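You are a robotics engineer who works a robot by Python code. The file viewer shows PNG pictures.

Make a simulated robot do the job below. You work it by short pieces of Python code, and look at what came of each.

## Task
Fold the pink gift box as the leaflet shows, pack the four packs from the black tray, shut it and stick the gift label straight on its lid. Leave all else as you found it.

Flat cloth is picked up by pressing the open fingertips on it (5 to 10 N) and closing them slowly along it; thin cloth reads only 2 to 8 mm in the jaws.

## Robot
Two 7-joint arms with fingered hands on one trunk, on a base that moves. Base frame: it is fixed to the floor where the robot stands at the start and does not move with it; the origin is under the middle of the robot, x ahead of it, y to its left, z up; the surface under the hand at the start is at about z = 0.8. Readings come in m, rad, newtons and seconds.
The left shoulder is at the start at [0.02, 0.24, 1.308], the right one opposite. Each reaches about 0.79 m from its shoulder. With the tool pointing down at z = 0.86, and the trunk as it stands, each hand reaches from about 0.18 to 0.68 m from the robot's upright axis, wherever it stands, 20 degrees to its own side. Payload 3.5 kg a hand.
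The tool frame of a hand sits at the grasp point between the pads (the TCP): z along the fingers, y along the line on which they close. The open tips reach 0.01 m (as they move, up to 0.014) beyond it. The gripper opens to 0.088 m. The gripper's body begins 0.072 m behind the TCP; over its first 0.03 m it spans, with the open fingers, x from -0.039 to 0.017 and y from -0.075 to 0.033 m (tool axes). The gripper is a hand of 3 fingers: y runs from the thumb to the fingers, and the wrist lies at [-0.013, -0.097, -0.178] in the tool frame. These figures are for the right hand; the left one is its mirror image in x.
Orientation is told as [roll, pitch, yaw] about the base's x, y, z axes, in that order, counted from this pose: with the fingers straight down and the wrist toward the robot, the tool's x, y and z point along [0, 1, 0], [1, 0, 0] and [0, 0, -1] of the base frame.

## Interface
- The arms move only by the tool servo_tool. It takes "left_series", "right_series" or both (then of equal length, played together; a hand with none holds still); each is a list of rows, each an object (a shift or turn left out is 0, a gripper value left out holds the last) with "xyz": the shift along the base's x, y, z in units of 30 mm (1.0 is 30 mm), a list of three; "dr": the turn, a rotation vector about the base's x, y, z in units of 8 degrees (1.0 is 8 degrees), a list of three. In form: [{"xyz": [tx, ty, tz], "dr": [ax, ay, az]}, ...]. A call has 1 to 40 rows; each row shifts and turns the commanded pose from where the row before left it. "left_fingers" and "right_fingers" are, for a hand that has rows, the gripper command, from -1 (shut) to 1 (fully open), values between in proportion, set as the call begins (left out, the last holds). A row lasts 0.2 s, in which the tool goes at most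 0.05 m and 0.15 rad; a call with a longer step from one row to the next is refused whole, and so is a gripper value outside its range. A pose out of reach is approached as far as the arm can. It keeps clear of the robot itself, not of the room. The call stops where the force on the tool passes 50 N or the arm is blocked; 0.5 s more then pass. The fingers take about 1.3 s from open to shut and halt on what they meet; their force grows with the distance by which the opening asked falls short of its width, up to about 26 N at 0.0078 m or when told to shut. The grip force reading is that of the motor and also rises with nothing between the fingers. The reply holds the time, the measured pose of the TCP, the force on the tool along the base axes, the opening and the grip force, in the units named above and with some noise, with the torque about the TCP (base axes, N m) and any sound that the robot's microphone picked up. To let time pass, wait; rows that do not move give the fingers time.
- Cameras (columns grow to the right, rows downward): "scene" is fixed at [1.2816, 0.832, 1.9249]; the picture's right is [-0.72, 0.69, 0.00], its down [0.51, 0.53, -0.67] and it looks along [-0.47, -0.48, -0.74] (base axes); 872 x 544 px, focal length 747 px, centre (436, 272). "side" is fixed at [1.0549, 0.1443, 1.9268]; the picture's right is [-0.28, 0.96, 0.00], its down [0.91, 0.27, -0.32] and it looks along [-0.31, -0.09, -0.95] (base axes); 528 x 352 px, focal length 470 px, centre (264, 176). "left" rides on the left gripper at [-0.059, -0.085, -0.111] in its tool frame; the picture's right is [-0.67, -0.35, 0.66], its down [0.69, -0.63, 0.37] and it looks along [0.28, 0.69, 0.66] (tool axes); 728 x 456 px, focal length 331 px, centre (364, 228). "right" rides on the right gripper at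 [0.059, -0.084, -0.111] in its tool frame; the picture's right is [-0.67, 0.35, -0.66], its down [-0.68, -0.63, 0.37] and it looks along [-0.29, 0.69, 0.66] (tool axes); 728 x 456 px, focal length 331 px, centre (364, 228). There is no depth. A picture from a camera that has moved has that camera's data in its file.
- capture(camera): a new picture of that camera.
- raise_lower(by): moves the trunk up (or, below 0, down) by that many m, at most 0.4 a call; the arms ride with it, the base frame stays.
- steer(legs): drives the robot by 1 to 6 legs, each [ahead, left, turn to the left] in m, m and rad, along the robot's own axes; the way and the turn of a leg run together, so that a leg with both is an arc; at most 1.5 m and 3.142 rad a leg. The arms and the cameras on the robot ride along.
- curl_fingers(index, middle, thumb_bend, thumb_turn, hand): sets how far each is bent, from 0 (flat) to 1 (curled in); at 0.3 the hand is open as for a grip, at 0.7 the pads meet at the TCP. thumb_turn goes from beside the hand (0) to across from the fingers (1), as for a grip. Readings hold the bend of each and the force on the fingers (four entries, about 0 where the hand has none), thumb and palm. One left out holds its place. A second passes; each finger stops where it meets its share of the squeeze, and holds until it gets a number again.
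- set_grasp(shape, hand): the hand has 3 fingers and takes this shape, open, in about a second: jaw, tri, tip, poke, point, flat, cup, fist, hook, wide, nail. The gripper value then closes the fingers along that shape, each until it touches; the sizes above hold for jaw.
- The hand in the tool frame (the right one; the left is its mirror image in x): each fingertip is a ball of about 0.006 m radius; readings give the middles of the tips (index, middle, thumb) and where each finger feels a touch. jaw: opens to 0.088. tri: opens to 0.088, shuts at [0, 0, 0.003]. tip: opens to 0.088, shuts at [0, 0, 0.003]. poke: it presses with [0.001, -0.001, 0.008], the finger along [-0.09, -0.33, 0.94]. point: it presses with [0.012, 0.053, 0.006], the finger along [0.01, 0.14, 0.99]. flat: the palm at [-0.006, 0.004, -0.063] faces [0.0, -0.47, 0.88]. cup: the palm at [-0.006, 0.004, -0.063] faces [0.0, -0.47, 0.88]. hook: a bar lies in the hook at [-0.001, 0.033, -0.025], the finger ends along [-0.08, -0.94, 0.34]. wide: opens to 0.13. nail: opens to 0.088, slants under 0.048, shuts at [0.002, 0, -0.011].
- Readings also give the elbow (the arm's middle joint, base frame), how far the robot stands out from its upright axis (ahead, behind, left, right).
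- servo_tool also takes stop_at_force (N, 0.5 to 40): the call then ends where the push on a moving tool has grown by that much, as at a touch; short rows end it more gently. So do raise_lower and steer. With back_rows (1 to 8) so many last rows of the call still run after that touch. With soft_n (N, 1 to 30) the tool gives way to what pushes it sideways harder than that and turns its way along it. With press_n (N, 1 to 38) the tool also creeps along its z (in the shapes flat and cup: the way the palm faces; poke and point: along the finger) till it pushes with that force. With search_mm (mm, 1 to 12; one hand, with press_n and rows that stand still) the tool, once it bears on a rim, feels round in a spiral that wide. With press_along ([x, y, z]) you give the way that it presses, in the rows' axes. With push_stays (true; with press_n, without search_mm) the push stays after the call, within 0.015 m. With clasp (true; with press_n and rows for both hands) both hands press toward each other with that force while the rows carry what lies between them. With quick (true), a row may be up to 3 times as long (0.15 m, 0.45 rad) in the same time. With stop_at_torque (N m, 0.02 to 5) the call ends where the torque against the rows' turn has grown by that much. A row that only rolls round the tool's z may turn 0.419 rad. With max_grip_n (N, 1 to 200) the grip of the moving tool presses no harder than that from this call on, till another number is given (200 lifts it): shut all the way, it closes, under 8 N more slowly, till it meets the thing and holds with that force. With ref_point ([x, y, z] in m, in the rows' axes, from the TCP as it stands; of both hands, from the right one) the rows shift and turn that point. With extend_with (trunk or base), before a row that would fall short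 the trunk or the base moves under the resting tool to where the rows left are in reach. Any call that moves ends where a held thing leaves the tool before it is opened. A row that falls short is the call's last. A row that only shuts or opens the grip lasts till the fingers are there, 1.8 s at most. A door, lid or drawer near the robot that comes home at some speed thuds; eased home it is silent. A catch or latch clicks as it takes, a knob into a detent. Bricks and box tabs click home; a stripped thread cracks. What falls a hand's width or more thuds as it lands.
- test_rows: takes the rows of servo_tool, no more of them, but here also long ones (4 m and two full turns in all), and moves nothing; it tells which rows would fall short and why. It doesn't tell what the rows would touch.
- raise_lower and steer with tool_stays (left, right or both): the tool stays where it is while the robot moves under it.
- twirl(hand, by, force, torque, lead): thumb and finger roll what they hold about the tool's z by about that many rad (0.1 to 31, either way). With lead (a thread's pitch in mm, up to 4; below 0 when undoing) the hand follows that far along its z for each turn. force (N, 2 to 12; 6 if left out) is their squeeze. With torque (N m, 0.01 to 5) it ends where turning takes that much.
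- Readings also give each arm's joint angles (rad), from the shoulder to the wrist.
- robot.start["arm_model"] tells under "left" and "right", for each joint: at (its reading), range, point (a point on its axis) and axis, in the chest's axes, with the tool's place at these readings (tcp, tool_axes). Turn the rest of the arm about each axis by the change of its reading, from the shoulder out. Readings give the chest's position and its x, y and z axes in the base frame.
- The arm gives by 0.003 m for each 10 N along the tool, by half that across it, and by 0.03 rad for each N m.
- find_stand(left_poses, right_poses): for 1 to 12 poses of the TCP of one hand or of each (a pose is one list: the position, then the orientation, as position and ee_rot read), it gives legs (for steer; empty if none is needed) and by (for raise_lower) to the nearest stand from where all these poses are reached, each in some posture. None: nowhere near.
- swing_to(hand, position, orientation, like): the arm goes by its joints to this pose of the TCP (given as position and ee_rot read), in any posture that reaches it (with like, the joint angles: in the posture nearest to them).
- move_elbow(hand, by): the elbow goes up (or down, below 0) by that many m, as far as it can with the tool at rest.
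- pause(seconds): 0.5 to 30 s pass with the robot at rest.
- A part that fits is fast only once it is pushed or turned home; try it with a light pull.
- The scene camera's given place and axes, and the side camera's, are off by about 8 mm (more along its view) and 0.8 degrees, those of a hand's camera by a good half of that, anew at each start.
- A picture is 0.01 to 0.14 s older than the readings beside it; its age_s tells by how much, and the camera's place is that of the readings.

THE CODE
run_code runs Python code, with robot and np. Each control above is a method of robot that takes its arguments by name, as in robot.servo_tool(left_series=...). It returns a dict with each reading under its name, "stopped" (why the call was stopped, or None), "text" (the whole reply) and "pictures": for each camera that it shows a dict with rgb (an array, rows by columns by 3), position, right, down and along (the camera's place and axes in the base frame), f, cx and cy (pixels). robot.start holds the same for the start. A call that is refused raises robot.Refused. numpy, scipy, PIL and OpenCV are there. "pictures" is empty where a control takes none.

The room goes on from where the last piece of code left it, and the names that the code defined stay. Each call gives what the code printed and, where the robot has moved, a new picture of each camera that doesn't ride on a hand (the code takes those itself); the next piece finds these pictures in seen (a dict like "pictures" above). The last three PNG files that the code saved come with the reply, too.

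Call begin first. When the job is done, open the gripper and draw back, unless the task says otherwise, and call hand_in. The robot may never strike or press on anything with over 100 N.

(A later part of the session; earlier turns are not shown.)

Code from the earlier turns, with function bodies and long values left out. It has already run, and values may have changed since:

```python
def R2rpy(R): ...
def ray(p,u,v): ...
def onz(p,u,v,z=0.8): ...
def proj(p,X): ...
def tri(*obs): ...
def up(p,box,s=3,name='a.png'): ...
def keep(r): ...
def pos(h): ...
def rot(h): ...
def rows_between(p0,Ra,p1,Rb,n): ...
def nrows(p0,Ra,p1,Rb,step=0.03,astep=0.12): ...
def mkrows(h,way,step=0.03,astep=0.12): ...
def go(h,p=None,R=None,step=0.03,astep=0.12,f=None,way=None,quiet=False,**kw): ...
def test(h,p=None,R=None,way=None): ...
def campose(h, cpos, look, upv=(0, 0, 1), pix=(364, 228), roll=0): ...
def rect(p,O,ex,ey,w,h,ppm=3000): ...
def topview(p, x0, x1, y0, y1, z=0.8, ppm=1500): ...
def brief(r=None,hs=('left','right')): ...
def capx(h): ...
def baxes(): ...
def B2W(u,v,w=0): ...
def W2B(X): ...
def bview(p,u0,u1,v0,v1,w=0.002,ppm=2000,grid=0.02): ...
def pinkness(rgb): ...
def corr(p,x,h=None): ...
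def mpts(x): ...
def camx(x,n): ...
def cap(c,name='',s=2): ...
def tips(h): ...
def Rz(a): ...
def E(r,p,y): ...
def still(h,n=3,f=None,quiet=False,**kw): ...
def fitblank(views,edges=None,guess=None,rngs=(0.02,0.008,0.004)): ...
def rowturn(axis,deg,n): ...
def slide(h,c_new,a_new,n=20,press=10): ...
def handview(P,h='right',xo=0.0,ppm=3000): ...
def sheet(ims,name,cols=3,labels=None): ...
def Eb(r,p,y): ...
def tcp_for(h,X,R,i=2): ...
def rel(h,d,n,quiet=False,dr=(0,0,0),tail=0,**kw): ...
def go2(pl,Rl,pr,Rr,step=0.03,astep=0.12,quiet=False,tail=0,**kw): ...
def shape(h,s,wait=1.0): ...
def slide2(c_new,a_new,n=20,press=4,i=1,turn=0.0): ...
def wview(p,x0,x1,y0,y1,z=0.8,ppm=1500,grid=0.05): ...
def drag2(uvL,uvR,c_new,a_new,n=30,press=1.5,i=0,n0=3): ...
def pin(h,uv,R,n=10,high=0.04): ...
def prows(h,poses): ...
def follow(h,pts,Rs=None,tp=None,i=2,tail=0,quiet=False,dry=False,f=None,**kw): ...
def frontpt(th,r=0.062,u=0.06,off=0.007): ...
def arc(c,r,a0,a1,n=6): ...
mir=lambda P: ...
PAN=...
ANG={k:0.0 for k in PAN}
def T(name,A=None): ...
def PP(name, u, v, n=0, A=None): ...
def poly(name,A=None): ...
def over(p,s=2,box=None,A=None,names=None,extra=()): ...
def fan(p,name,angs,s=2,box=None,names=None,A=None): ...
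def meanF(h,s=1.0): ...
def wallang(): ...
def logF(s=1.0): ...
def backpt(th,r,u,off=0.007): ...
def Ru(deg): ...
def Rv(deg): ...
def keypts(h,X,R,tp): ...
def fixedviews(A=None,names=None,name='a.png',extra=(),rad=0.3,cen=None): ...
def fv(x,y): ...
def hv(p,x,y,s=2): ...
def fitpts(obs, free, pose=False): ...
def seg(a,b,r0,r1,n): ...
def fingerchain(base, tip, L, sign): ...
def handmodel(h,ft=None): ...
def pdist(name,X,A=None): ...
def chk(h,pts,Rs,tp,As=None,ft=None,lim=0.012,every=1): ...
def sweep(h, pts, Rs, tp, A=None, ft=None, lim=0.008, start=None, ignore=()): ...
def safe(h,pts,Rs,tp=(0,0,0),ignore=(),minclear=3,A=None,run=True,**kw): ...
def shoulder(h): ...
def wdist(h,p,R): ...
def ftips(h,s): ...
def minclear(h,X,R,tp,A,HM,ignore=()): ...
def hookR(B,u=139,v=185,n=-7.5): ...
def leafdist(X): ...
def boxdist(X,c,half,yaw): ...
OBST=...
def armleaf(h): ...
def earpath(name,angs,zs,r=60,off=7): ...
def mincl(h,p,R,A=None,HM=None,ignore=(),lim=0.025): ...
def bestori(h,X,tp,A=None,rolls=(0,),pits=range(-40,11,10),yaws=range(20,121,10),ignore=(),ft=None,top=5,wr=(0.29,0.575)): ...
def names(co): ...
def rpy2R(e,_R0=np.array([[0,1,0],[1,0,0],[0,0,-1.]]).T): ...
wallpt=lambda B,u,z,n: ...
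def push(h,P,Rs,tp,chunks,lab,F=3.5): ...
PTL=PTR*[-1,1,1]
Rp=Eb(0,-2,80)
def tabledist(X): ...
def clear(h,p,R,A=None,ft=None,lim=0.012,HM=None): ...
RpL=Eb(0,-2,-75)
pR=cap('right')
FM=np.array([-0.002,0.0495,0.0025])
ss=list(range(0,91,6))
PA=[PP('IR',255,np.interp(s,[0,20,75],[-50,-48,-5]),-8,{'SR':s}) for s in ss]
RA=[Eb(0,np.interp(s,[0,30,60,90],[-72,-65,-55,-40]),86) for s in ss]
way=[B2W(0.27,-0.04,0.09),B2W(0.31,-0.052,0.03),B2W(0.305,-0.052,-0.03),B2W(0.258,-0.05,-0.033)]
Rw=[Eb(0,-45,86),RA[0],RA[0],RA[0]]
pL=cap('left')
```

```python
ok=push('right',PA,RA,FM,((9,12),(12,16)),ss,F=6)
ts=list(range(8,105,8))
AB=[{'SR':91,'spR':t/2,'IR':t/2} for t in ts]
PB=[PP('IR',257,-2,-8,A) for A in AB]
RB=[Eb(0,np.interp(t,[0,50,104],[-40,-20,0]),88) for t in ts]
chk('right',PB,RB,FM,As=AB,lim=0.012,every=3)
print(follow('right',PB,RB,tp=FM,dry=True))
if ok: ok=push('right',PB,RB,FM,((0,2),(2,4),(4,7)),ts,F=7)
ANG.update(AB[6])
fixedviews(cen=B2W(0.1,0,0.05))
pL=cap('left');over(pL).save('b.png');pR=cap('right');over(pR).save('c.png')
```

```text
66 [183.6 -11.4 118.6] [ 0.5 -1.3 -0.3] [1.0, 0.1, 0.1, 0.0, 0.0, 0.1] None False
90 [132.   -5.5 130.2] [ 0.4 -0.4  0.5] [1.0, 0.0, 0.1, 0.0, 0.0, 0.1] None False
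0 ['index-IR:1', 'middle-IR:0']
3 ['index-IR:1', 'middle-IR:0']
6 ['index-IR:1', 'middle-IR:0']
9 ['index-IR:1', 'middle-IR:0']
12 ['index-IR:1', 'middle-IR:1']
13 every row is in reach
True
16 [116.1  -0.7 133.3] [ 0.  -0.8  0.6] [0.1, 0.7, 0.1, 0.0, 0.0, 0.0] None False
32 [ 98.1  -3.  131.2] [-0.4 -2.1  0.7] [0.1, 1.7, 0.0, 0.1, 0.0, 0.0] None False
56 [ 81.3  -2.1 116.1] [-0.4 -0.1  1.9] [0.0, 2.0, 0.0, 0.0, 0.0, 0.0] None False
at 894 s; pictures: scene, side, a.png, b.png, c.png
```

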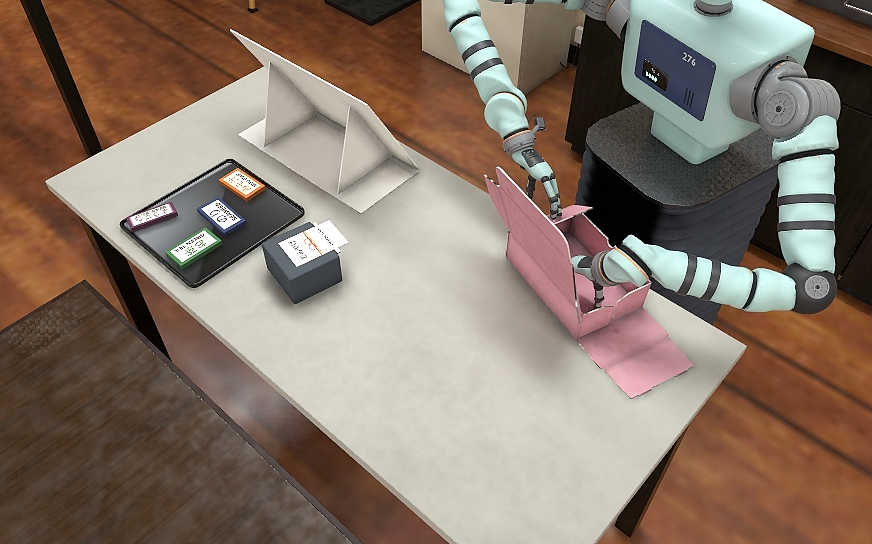

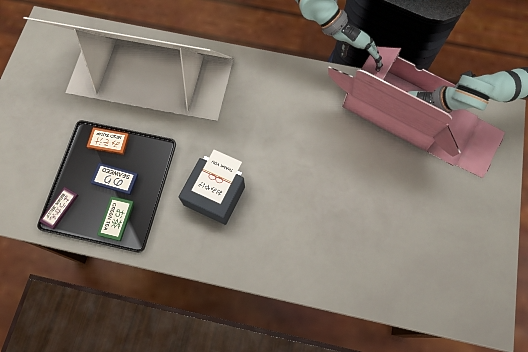

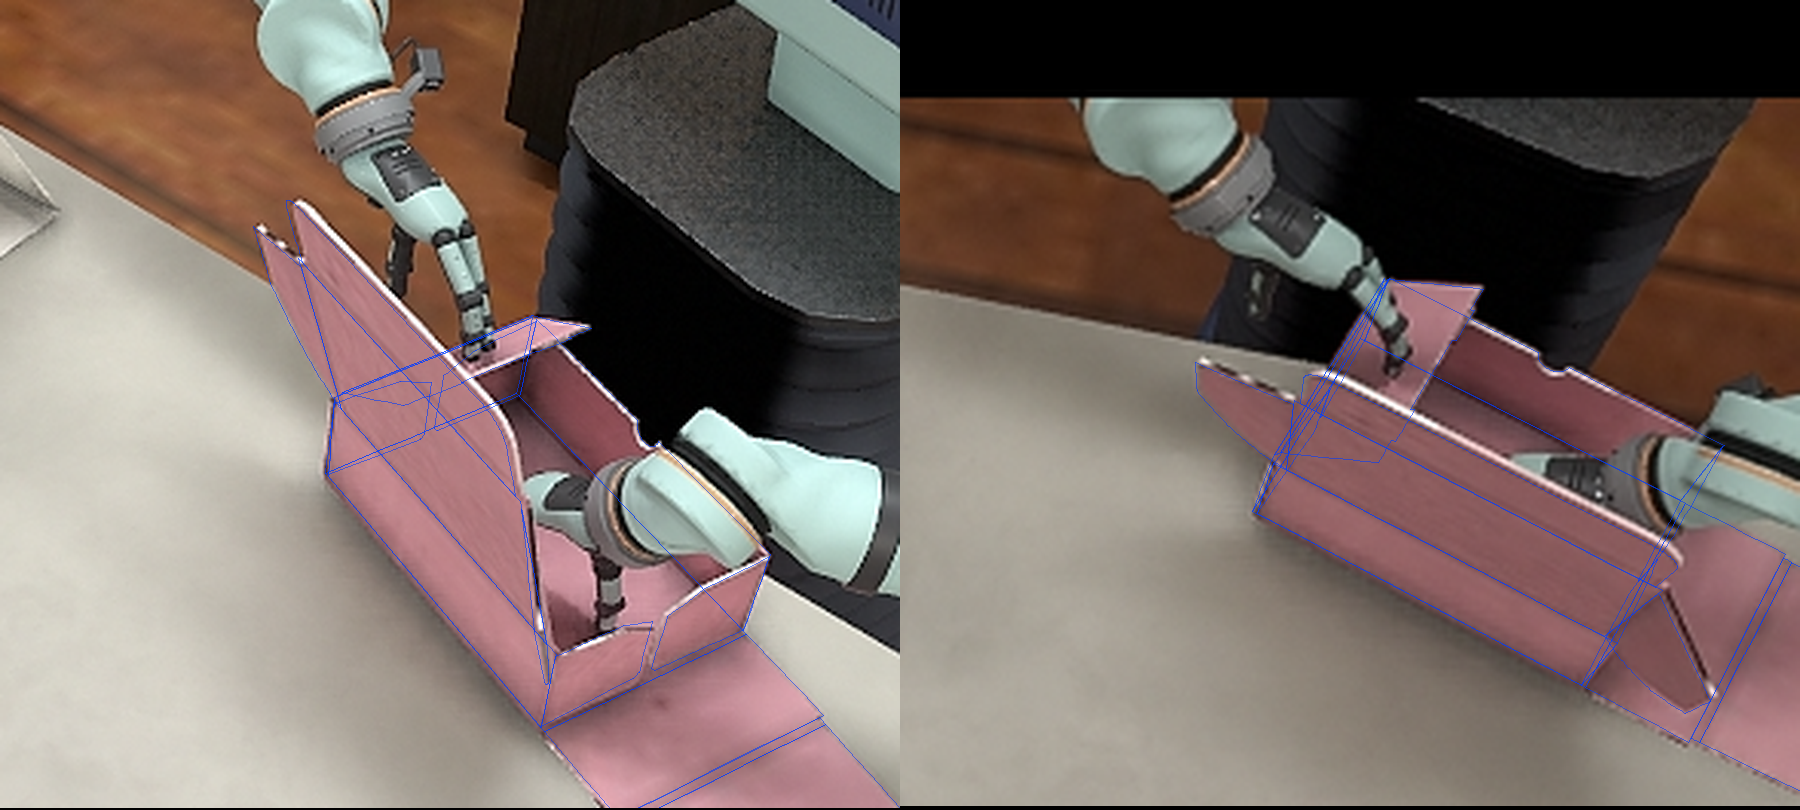

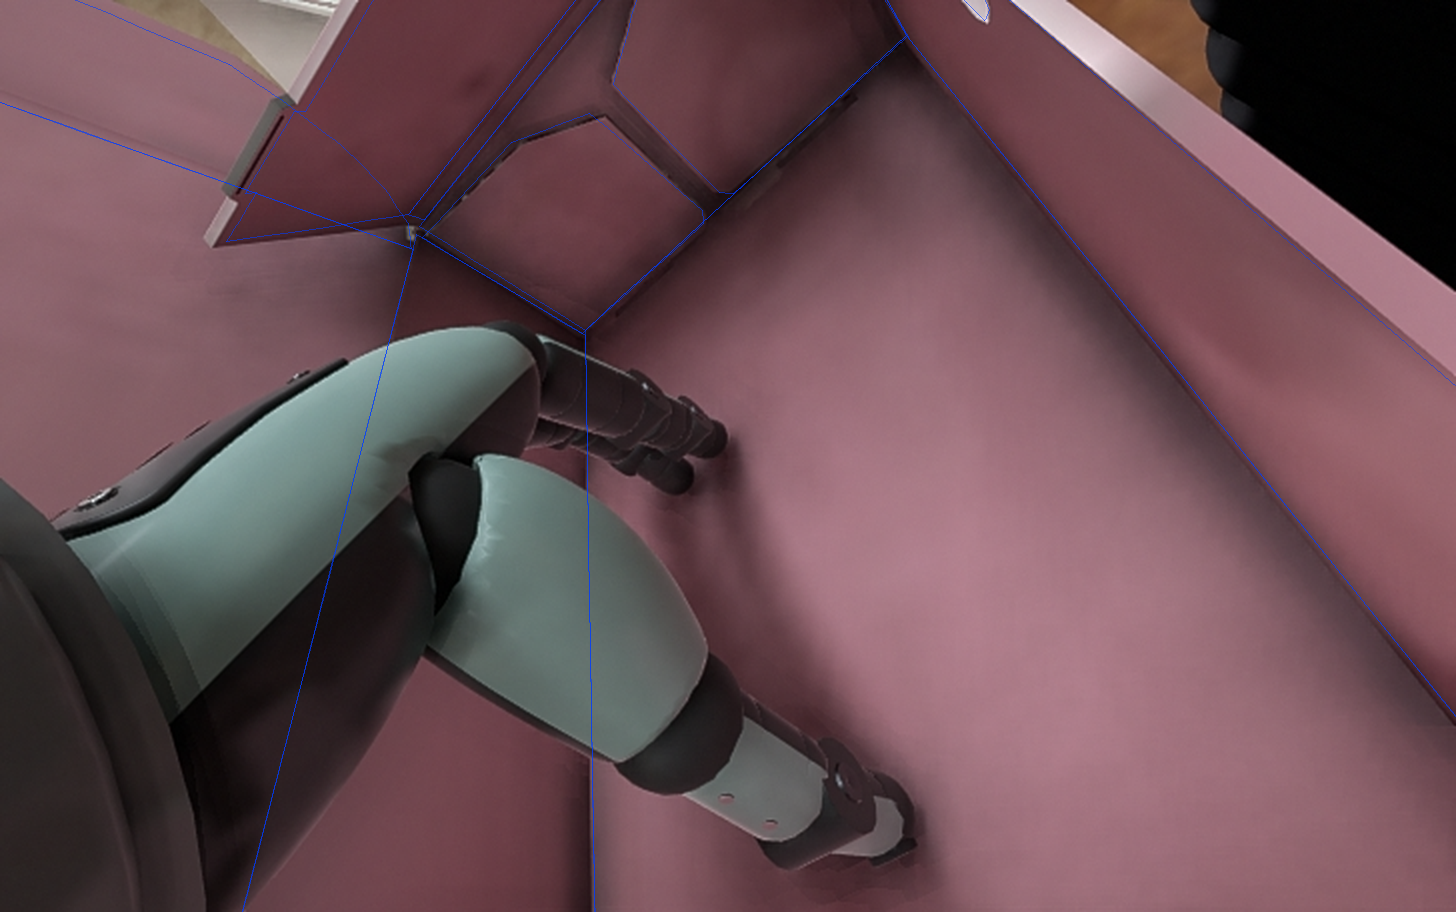

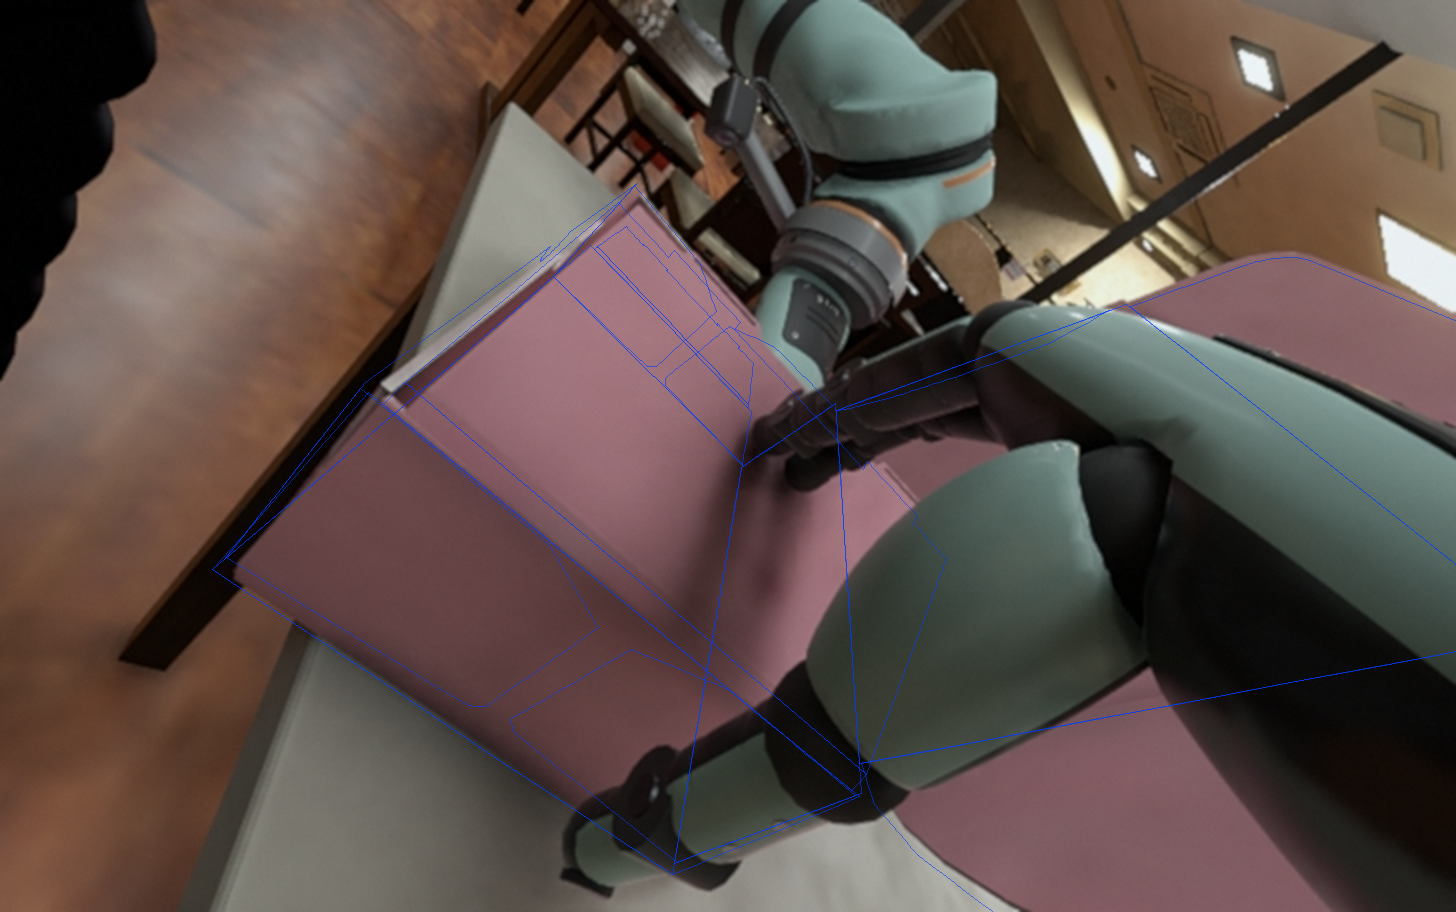

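```python
def rollstep(h,t,pit,gap,ur=256,v=-2,yaw=90,F=9,n=2,dry=False,**kw):
    s=1 if h=='right' else -1;k='R' if s>0 else 'L'
    sp=min(90,t*0.55);A={'S'+k:90.5,'sp'+k:sp,'I'+k:t-sp}
    X=PP('I'+k,s*ur,v,-7.7,A);Xb=W2B(X)
    dist=min(0.1,(0.132+gap-s*Xb[0])/np.cos(np.radians(pit)));w=dist-0.012
    R=Eb(0,pit,s*yaw);tp=np.array([-0.002*s,dist/2,0.003])
    ft=np.array([[0.005*s,dist/2,0.003],[-0.009*s,dist/2,0.003],[0,-dist/2,0.002]])
    if dry: print(t,np.round(Xb*1000),round(w,4),clear(h,X-R@tp,R,A,ft=ft,lim=0.008));return True
    p0,R_0=pos(h),rot(h);rows=rows_between(p0,R_0,X-R@tp,R,max(n,nrows(p0,R_0,X-R@tp,R,0.01,0.07)))
    r=keep(robot.servo_tool(**{h+'_series':rows,h+'_fingers':float(np.clip(2*w/0.088-1,-1,1))},stop_at_force=F,**kw))
    ANG.update(A)
    print(t,np.round(W2B(tips(h))*1000).tolist(),np.round(r[h+'_wrist_force'],1),r[h+'_finger forces'],r[h+'_gripper_width'],r['stopped'],'out of reach' in r['text'],[l for l in r['text'].split('\n') if 'sound' in l or 'click' in l])
    return not(r['stopped'] or 'out of reach' in r['text'])
steps=[(64,-22,0.04),(72,-24,0.03),(80,-25,0.02),(88,-25,0.012),(96,-24,0.006),(104,-21,0.003),(112,-17,0.001),(120,-13,0.001),(128,-9,0.001),(136,-6,0.001)]
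for s_ in steps+[(150,-2,0),(165,0,0),(180,0,0)]: rollstep('right',*s_,dry=True)
for s_ in steps:
    if not rollstep('right',*s_): break
fixedviews(cen=B2W(0.1,0,0.05))
pL=cap('left');over(pL).save('b.png');pR=cap('right');over(pR).save('c.png')
```

```text
64 [ 77.  -2. 109.] 0.088 ['index-IR:1', 'middle-IR:1']
72 [ 73.  -2. 102.] 0.0857 ['index-IR:1', 'middle-IR:1']
80 [70. -2. 95.] 0.0789 ['index-IR:1', 'middle-IR:1']
88 [68. -2. 88.] 0.0723 ['index-IR:1', 'middle-IR:1']
96 [67. -2. 80.] 0.0663 ['thumb-SR:8', 'index-IR:1', 'middle-IR:1']
104 [67. -2. 72.] 0.0614 ['thumb-SR:4', 'index-IR:1', 'middle-IR:1']
112 [68. -2. 65.] 0.0564 ['thumb-SR:2', 'index-IR:1', 'middle-IR:1']
120 [70. -2. 57.] 0.053 ['thumb-SR:2', 'index-IR:1', 'middle-IR:1']
128 [73. -2. 50.] 0.0491 ['thumb-SR:2', 'index-IR:1', 'middle-IR:1']
136 [77. -2. 44.] 0.0446 ['thumb-eFR:8', 'thumb-SR:2', 'index-IR:1', 'middle-IR:1']
150 [86. -2. 34.] 0.0344 ['thumb-eFR:7', 'thumb-SR:1', 'index-IR:1', 'middle-IR:1']
165 [97. -2. 26.] 0.0226 ['thumb-eFR:7', 'thumb-SR:1', 'index-IR:1', 'middle-IR:1']
180 [111.  -2.  22.] 0.0094 ['index-eFR:1', 'middle-eFR:6', 'thumb-eFR:7', 'middle-eBR:-0', 'index-SR:7', 'middle-SR:7', 'thumb-SR:1', 'index-IR:1', 'middle-IR:1', 'thumb-IR:7']
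64 [[78.0, -8.0, 107.0], [75.0, 5.0, 106.0], [170.0, -4.0, 71.0]] [-0.5 -0.9  1.8] [0.0, 1.9, 0.0, 0.0, 0.0, 0.0] 0.0811 None False []
72 [[74.0, -7.0, 99.0], [71.0, 7.0, 100.0], [161.0, -2.0, 63.0]] [-0.2 -0.8  1.9] [0.4, 1.4, 0.0, 0.0, 0.0, 0.0] 0.0854 None False []
80 [[71.0, -9.0, 94.0], [70.0, 5.0, 94.0], [153.0, -4.0, 57.0]] [-0.1 -1.7  2.5] [0.3, 2.0, 0.0, 0.1, 0.1, 0.0] 0.0796 None False []
88 [[65.0, -10.0, 88.0], [67.0, 4.0, 89.0], [143.0, -5.0, 53.0]] [ 0.1 -1.4  1.5] [0.1, 1.9, 0.1, 0.1, 0.0, 0.1] 0.0731 None False []
96 [[70.0, -8.0, 76.0], [68.0, 5.0, 78.0], [133.0, -5.0, 49.0]] [ 0.5 -1.7  1.6] [1.0, 0.8, 0.0, 0.1, 0.1, 0.1] 0.0622 None False []
104 [[67.0, -9.0, 73.0], [66.0, 6.0, 74.0], [133.0, -4.0, 48.0]] [-0.1 -0.4  2.3] [0.5, 1.7, 0.0, 0.0, 0.0, 0.0] 0.0601 None False []
112 [[67.0, -10.0, 64.0], [67.0, 5.0, 65.0], [133.0, -6.0, 46.0]] [0.  0.3 2.9] [1.0, 1.7, 0.0, 0.0, 0.1, 0.0] 0.0551 None False []
120 [[69.0, -9.0, 55.0], [68.0, 5.0, 55.0], [133.0, -4.0, 42.0]] [0.6 0.9 2.3] [0.9, 0.9, 0.0, 0.0, 0.0, 0.1] 0.0525 None False []
128 [[72.0, -7.0, 52.0], [72.0, 8.0, 51.0], [134.0, -1.0, 43.0]] [0.5 1.3 1.5] [0.5, 1.2, 0.0, 0.1, 0.0, 0.0] 0.0486 None False []
136 [[74.0, -10.0, 44.0], [74.0, 4.0, 44.0], [133.0, -5.0, 38.0]] [0.7 0.3 2.5] [1.0, 1.0, 0.0, 0.0, 0.0, 0.1] 0.0447 None False []
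at 908 s; pictures: scene, side, a.png, b.png, c.png
```

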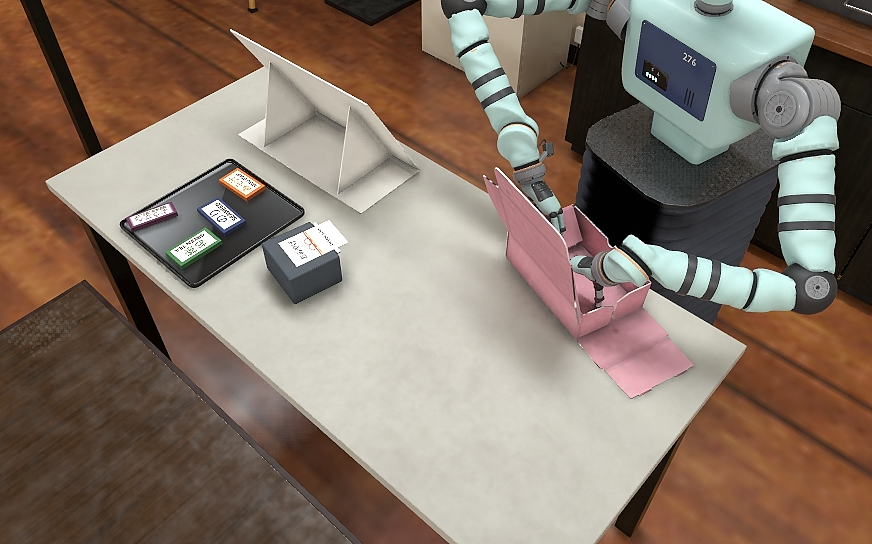

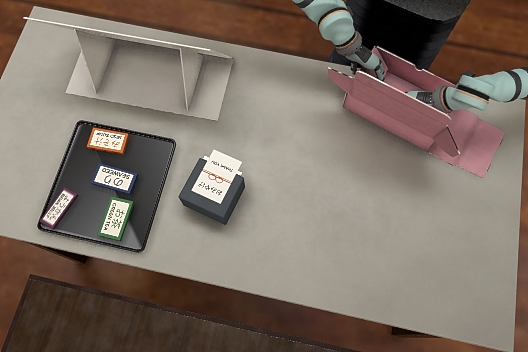

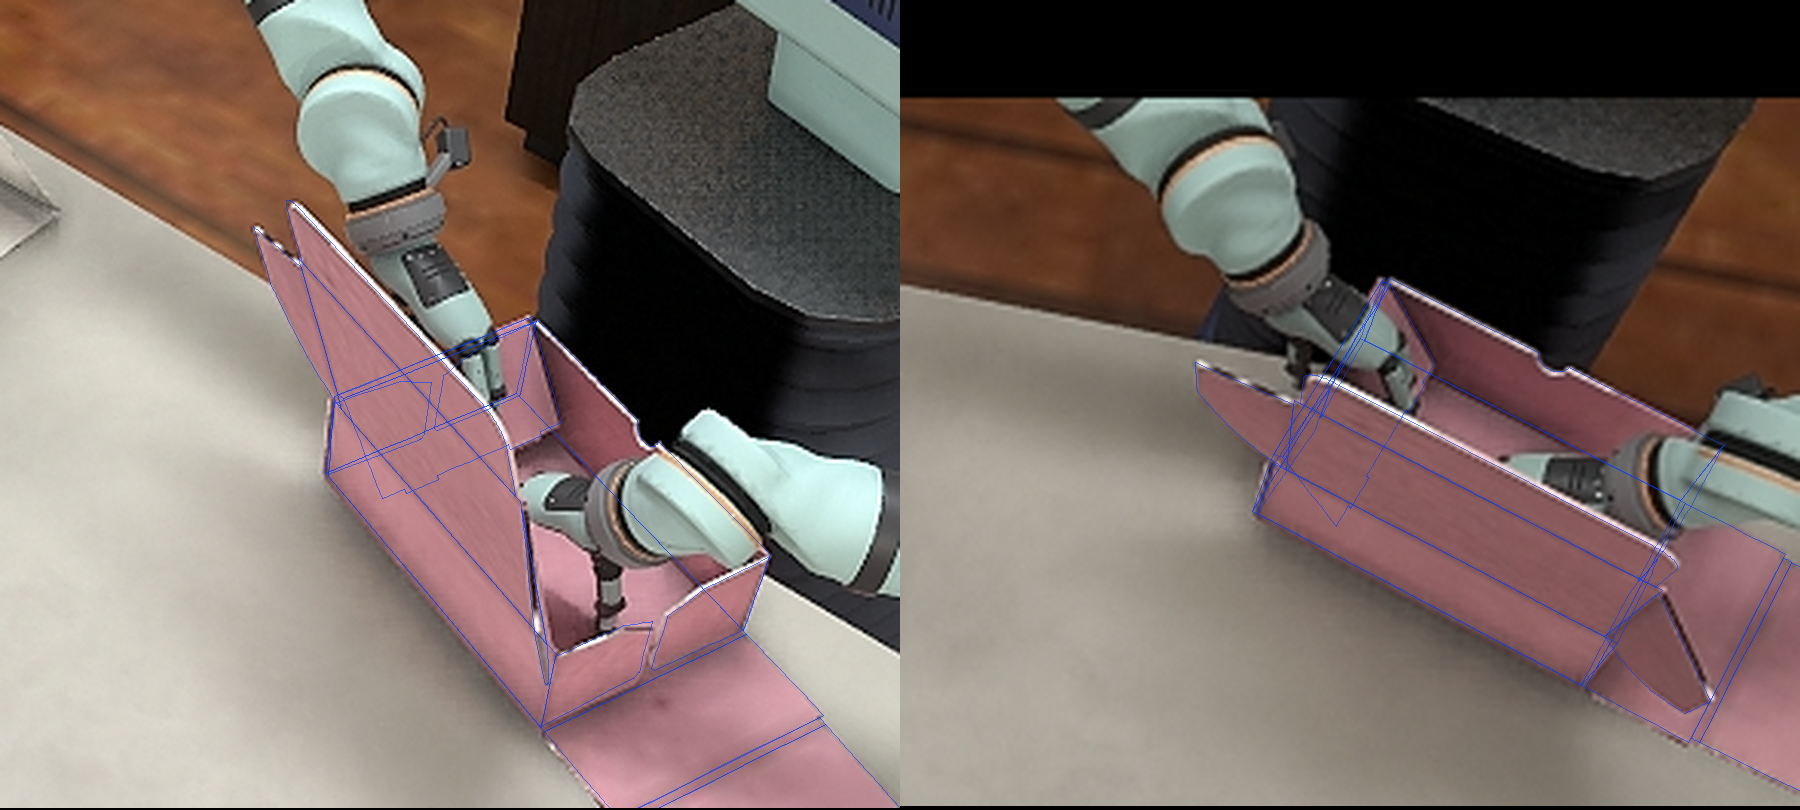

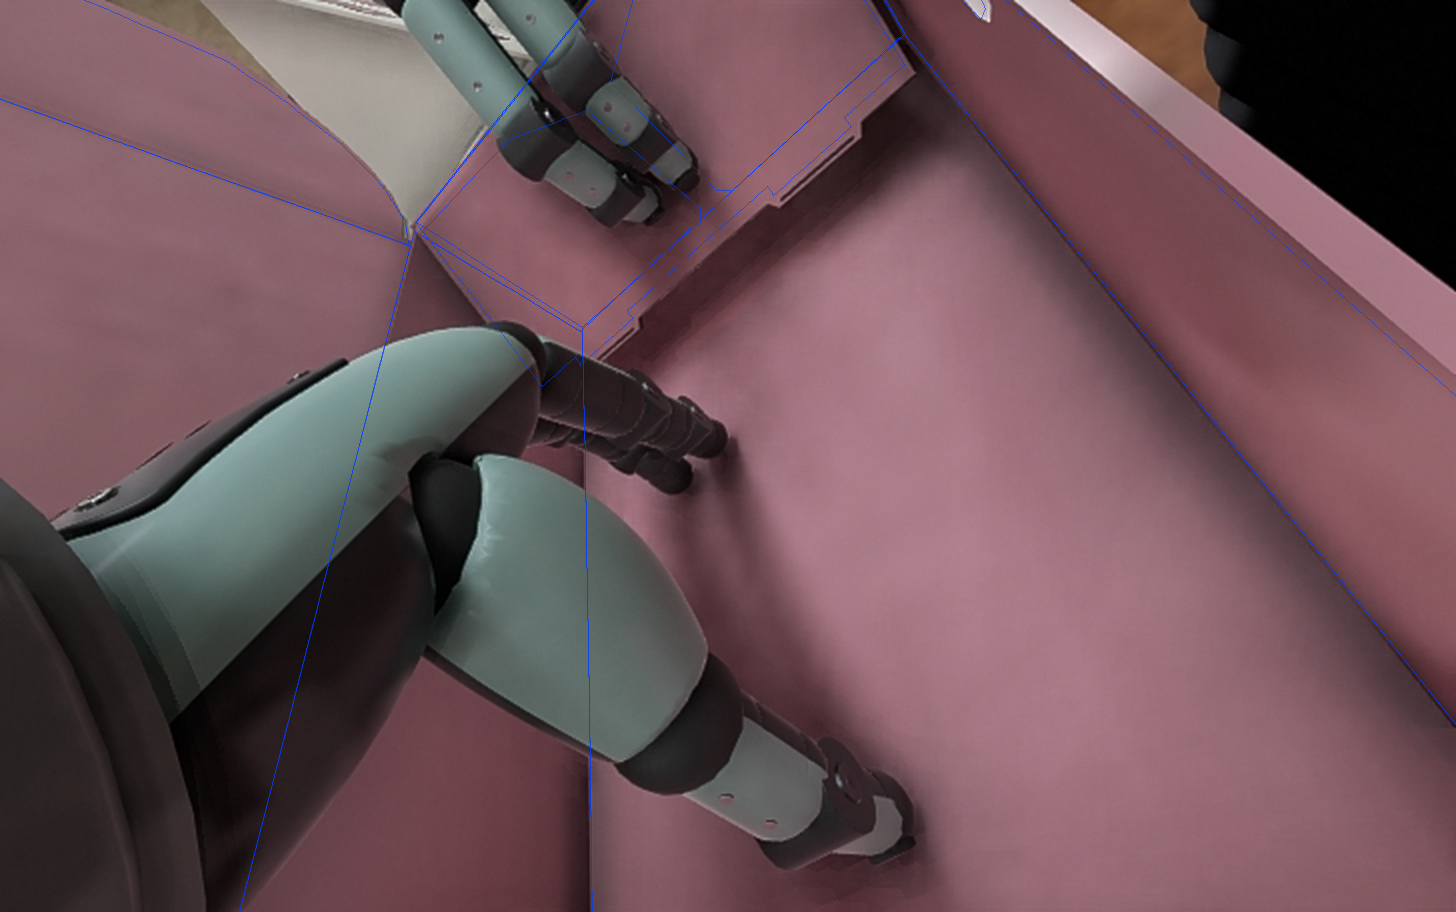

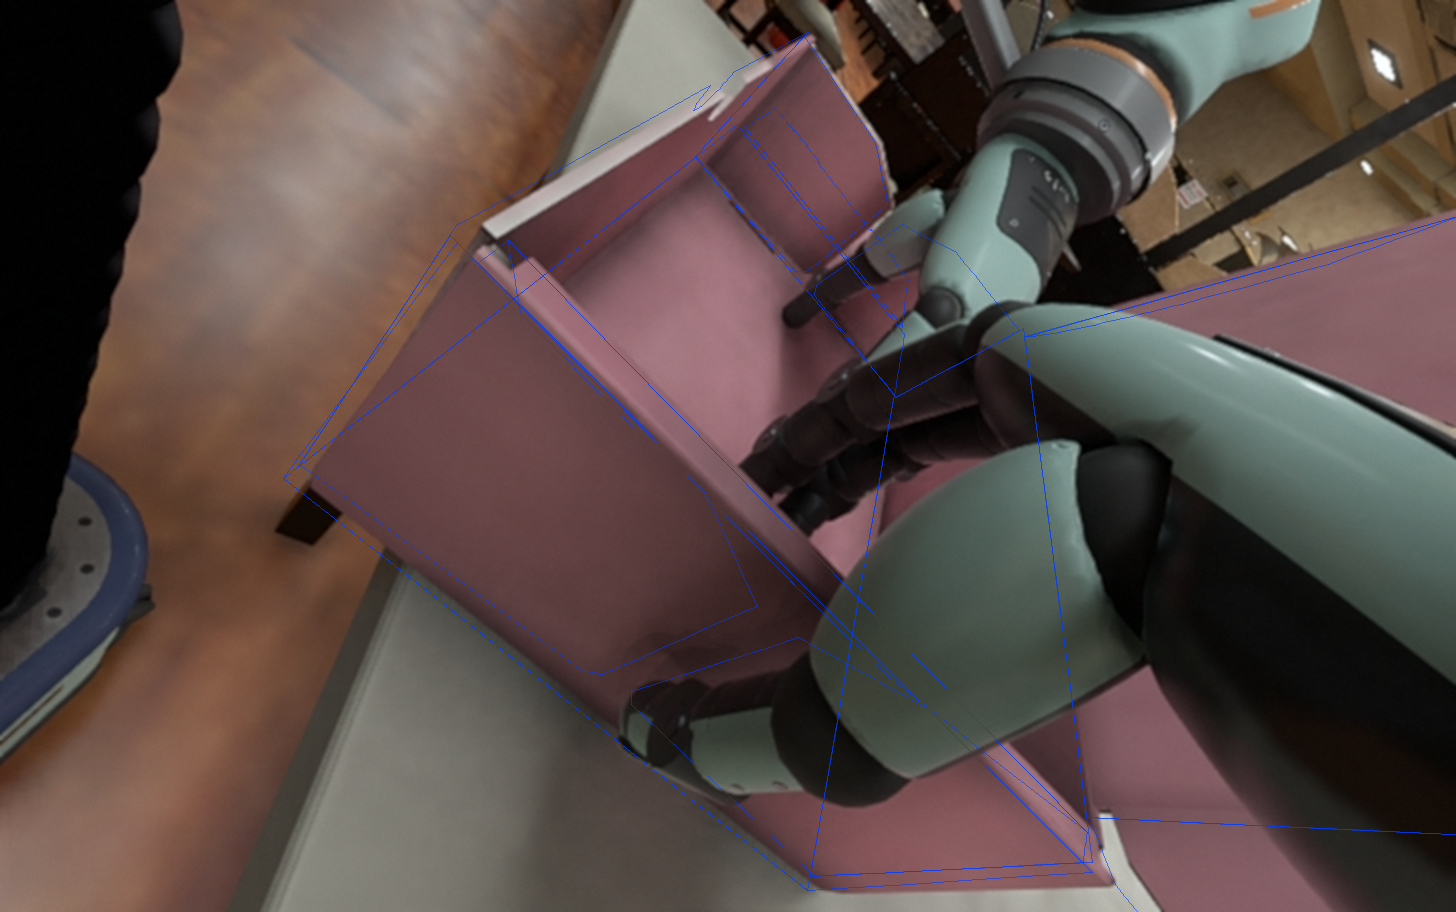

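```python
for s_ in [(144,-4,0.0),(152,-2,0.0),(159,0,0.0),(165,0,0.0),(171,0,0.0)]:
    if not rollstep('right',*s_,n=3): break
brief(hs=('right',))
pL=cap('left');over(pL).save('b.png');pR=cap('right','c.png')
```

```text
144 [[83.0, -9.0, 37.0], [83.0, 5.0, 38.0], [133.0, -4.0, 34.0]] [-0.2  2.3  2.2] [1.3, 1.1, 0.0, 0.0, 0.0, 0.1] 0.038 None False []
152 [[84.0, -9.0, 33.0], [84.0, 4.0, 31.0], [131.0, -4.0, 32.0]] [-0.4  2.7  2.5] [0.8, 1.5, 0.0, 0.0, 0.0, 0.0] 0.0338 None False []
159 [[90.0, -8.0, 29.0], [90.0, 6.0, 27.0], [133.0, -2.0, 28.0]] [0.9 2.3 1.7] [0.8, 1.6, 0.0, 0.0, 0.0, 0.0] 0.0282 None False []
165 [[93.0, -9.0, 26.0], [92.0, 7.0, 26.0], [125.0, -4.0, 29.0]] [0.9 7.1 0.5] [5.2, 3.5, 0.1, 0.0, 2.4, 0.1] 0.0243 stopped in row 3 (right hand): the force on the tool changed by as much as was asked; the commanded pose now lies on the row's line, as far along as the tool got False []
right p [0.3604 0.2107 0.8302] e [ 0.2  0.  74.9] F [0.9, 7.1, 0.5] w 0.0243 ff [5.2, 3.5, 0.1, 0.0, 2.4, 0.1]
  >> left_still pressing with: 18
  >> left_touch: [-, [0.0086, 0.0525, 0.0091], [-0.003, -0.0538, 0.0058]]
  >> right_touch: [[0.0051, 0.0162, 0.0051], [-0.0102, 0.016, 0.005], [0.0002, -0.0085, 0.0009]]
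  >> stops so far: 1, the hardest at 52 N
  >> stopped in row 3 (right hand): the force on the tool changed by as much as was asked; the commanded pose now lies on the row's line, as far along as the tool got
t 915.4 stopped stopped in row 3 (right hand): the force on the tool changed by as much as was asked; the commanded pose now lies on the row's line, as far along as the tool got
at 917 s; pictures: scene, side, b.png, c.png
```

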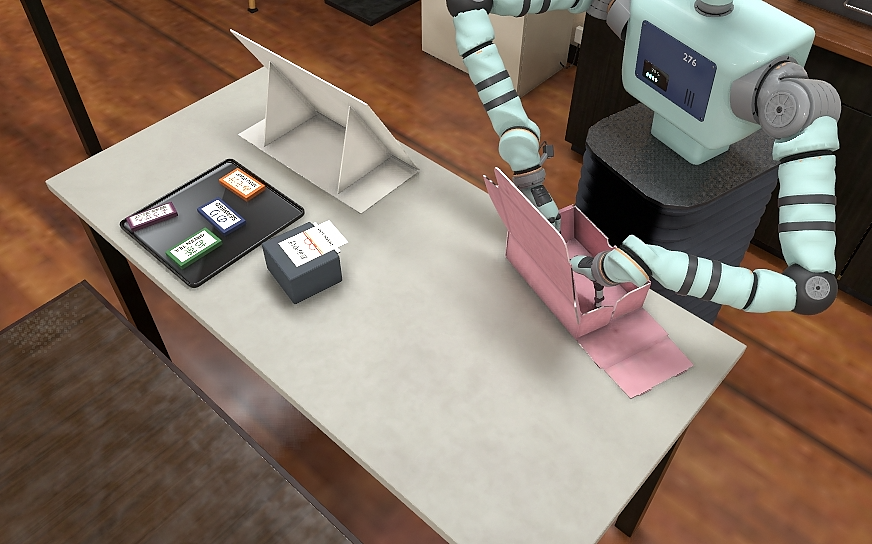

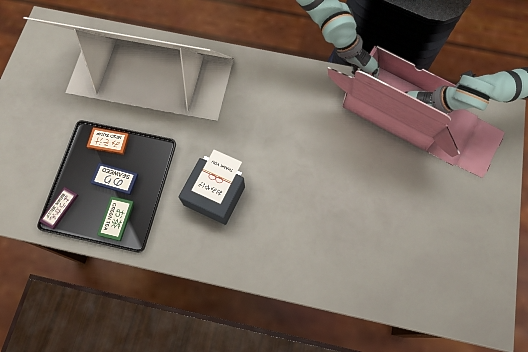

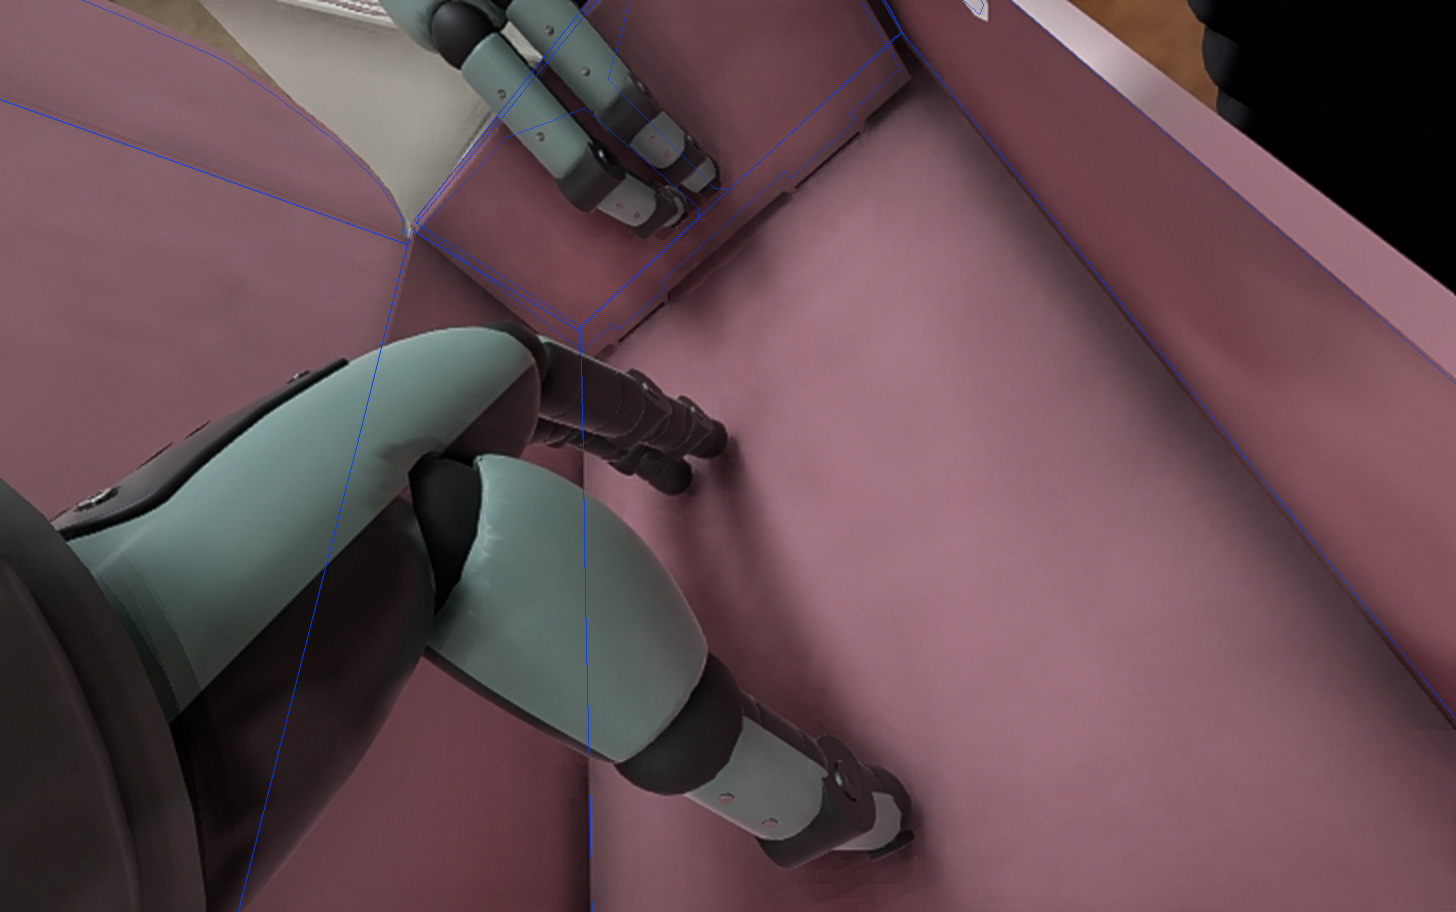

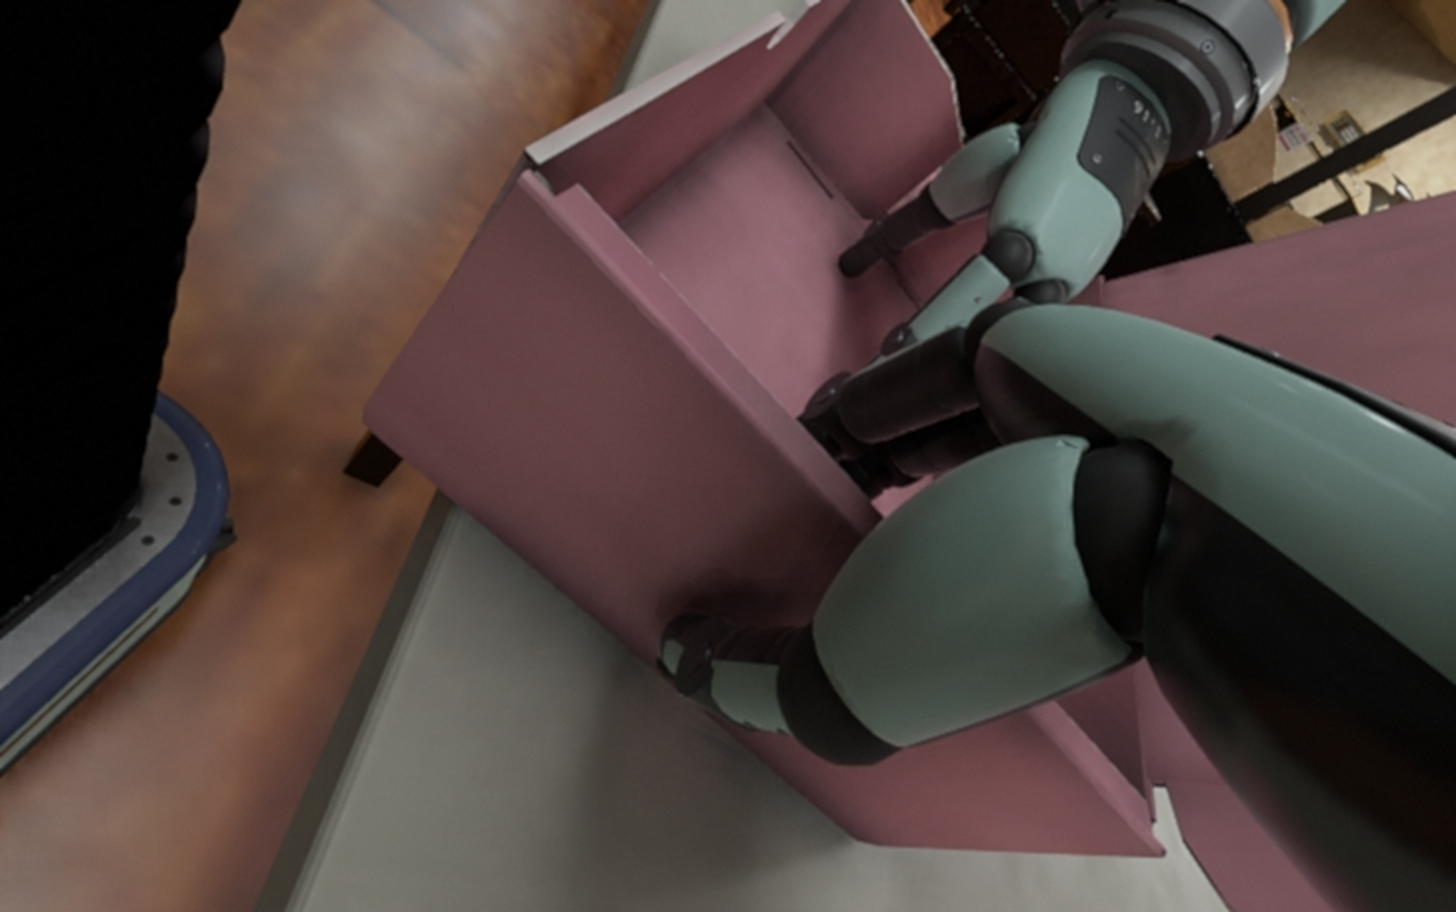

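```python
def sounds(r): return [l for l in r['text'].split('\n') if any(k in l.lower() for k in('sound','click','heard','thud','crack'))]
for w in (0.019,0.014,0.009,0.004):
    r=still('right',5,f=2*w/0.088-1,quiet=True,soft_n=1.5)
    print(w,np.round(W2B(pos('right'))*1000,1),np.round(np.degrees(r['right_ee_rot']),1),r['right_mean force'],r['right_finger forces'],r['right_gripper_width'],r['stopped'],sounds(r))
    if sounds(r): break
pL=cap('left');over(pL).save('b.png');pR=cap('right','c.png')
```

```text
0.019 [111.6  -2.9  31.4] [ 0.2  0.1 74.9] [0.6, 2.76, 0.51] [4.2, 1.7, 0.0, 0.0, 3.6, 0.1] 0.0215 None []
0.014 [113.7  -3.9  31.1] [ 0.2  0.1 74.9] [0.1, -0.39, -0.09] [5.2, 2.1, 0.1, 0.0, 8.3, 0.0] 0.0175 None []
0.009 [113.6  -3.8  30.9] [ 0.2  0.1 74.9] [-0.44, -2.64, 0.18] [2.9, 0.5, 0.0, 0.1, 5.2, 0.0] 0.0113 None ['heard: click, click']
at 924 s; pictures: scene, side, b.png, c.png
```

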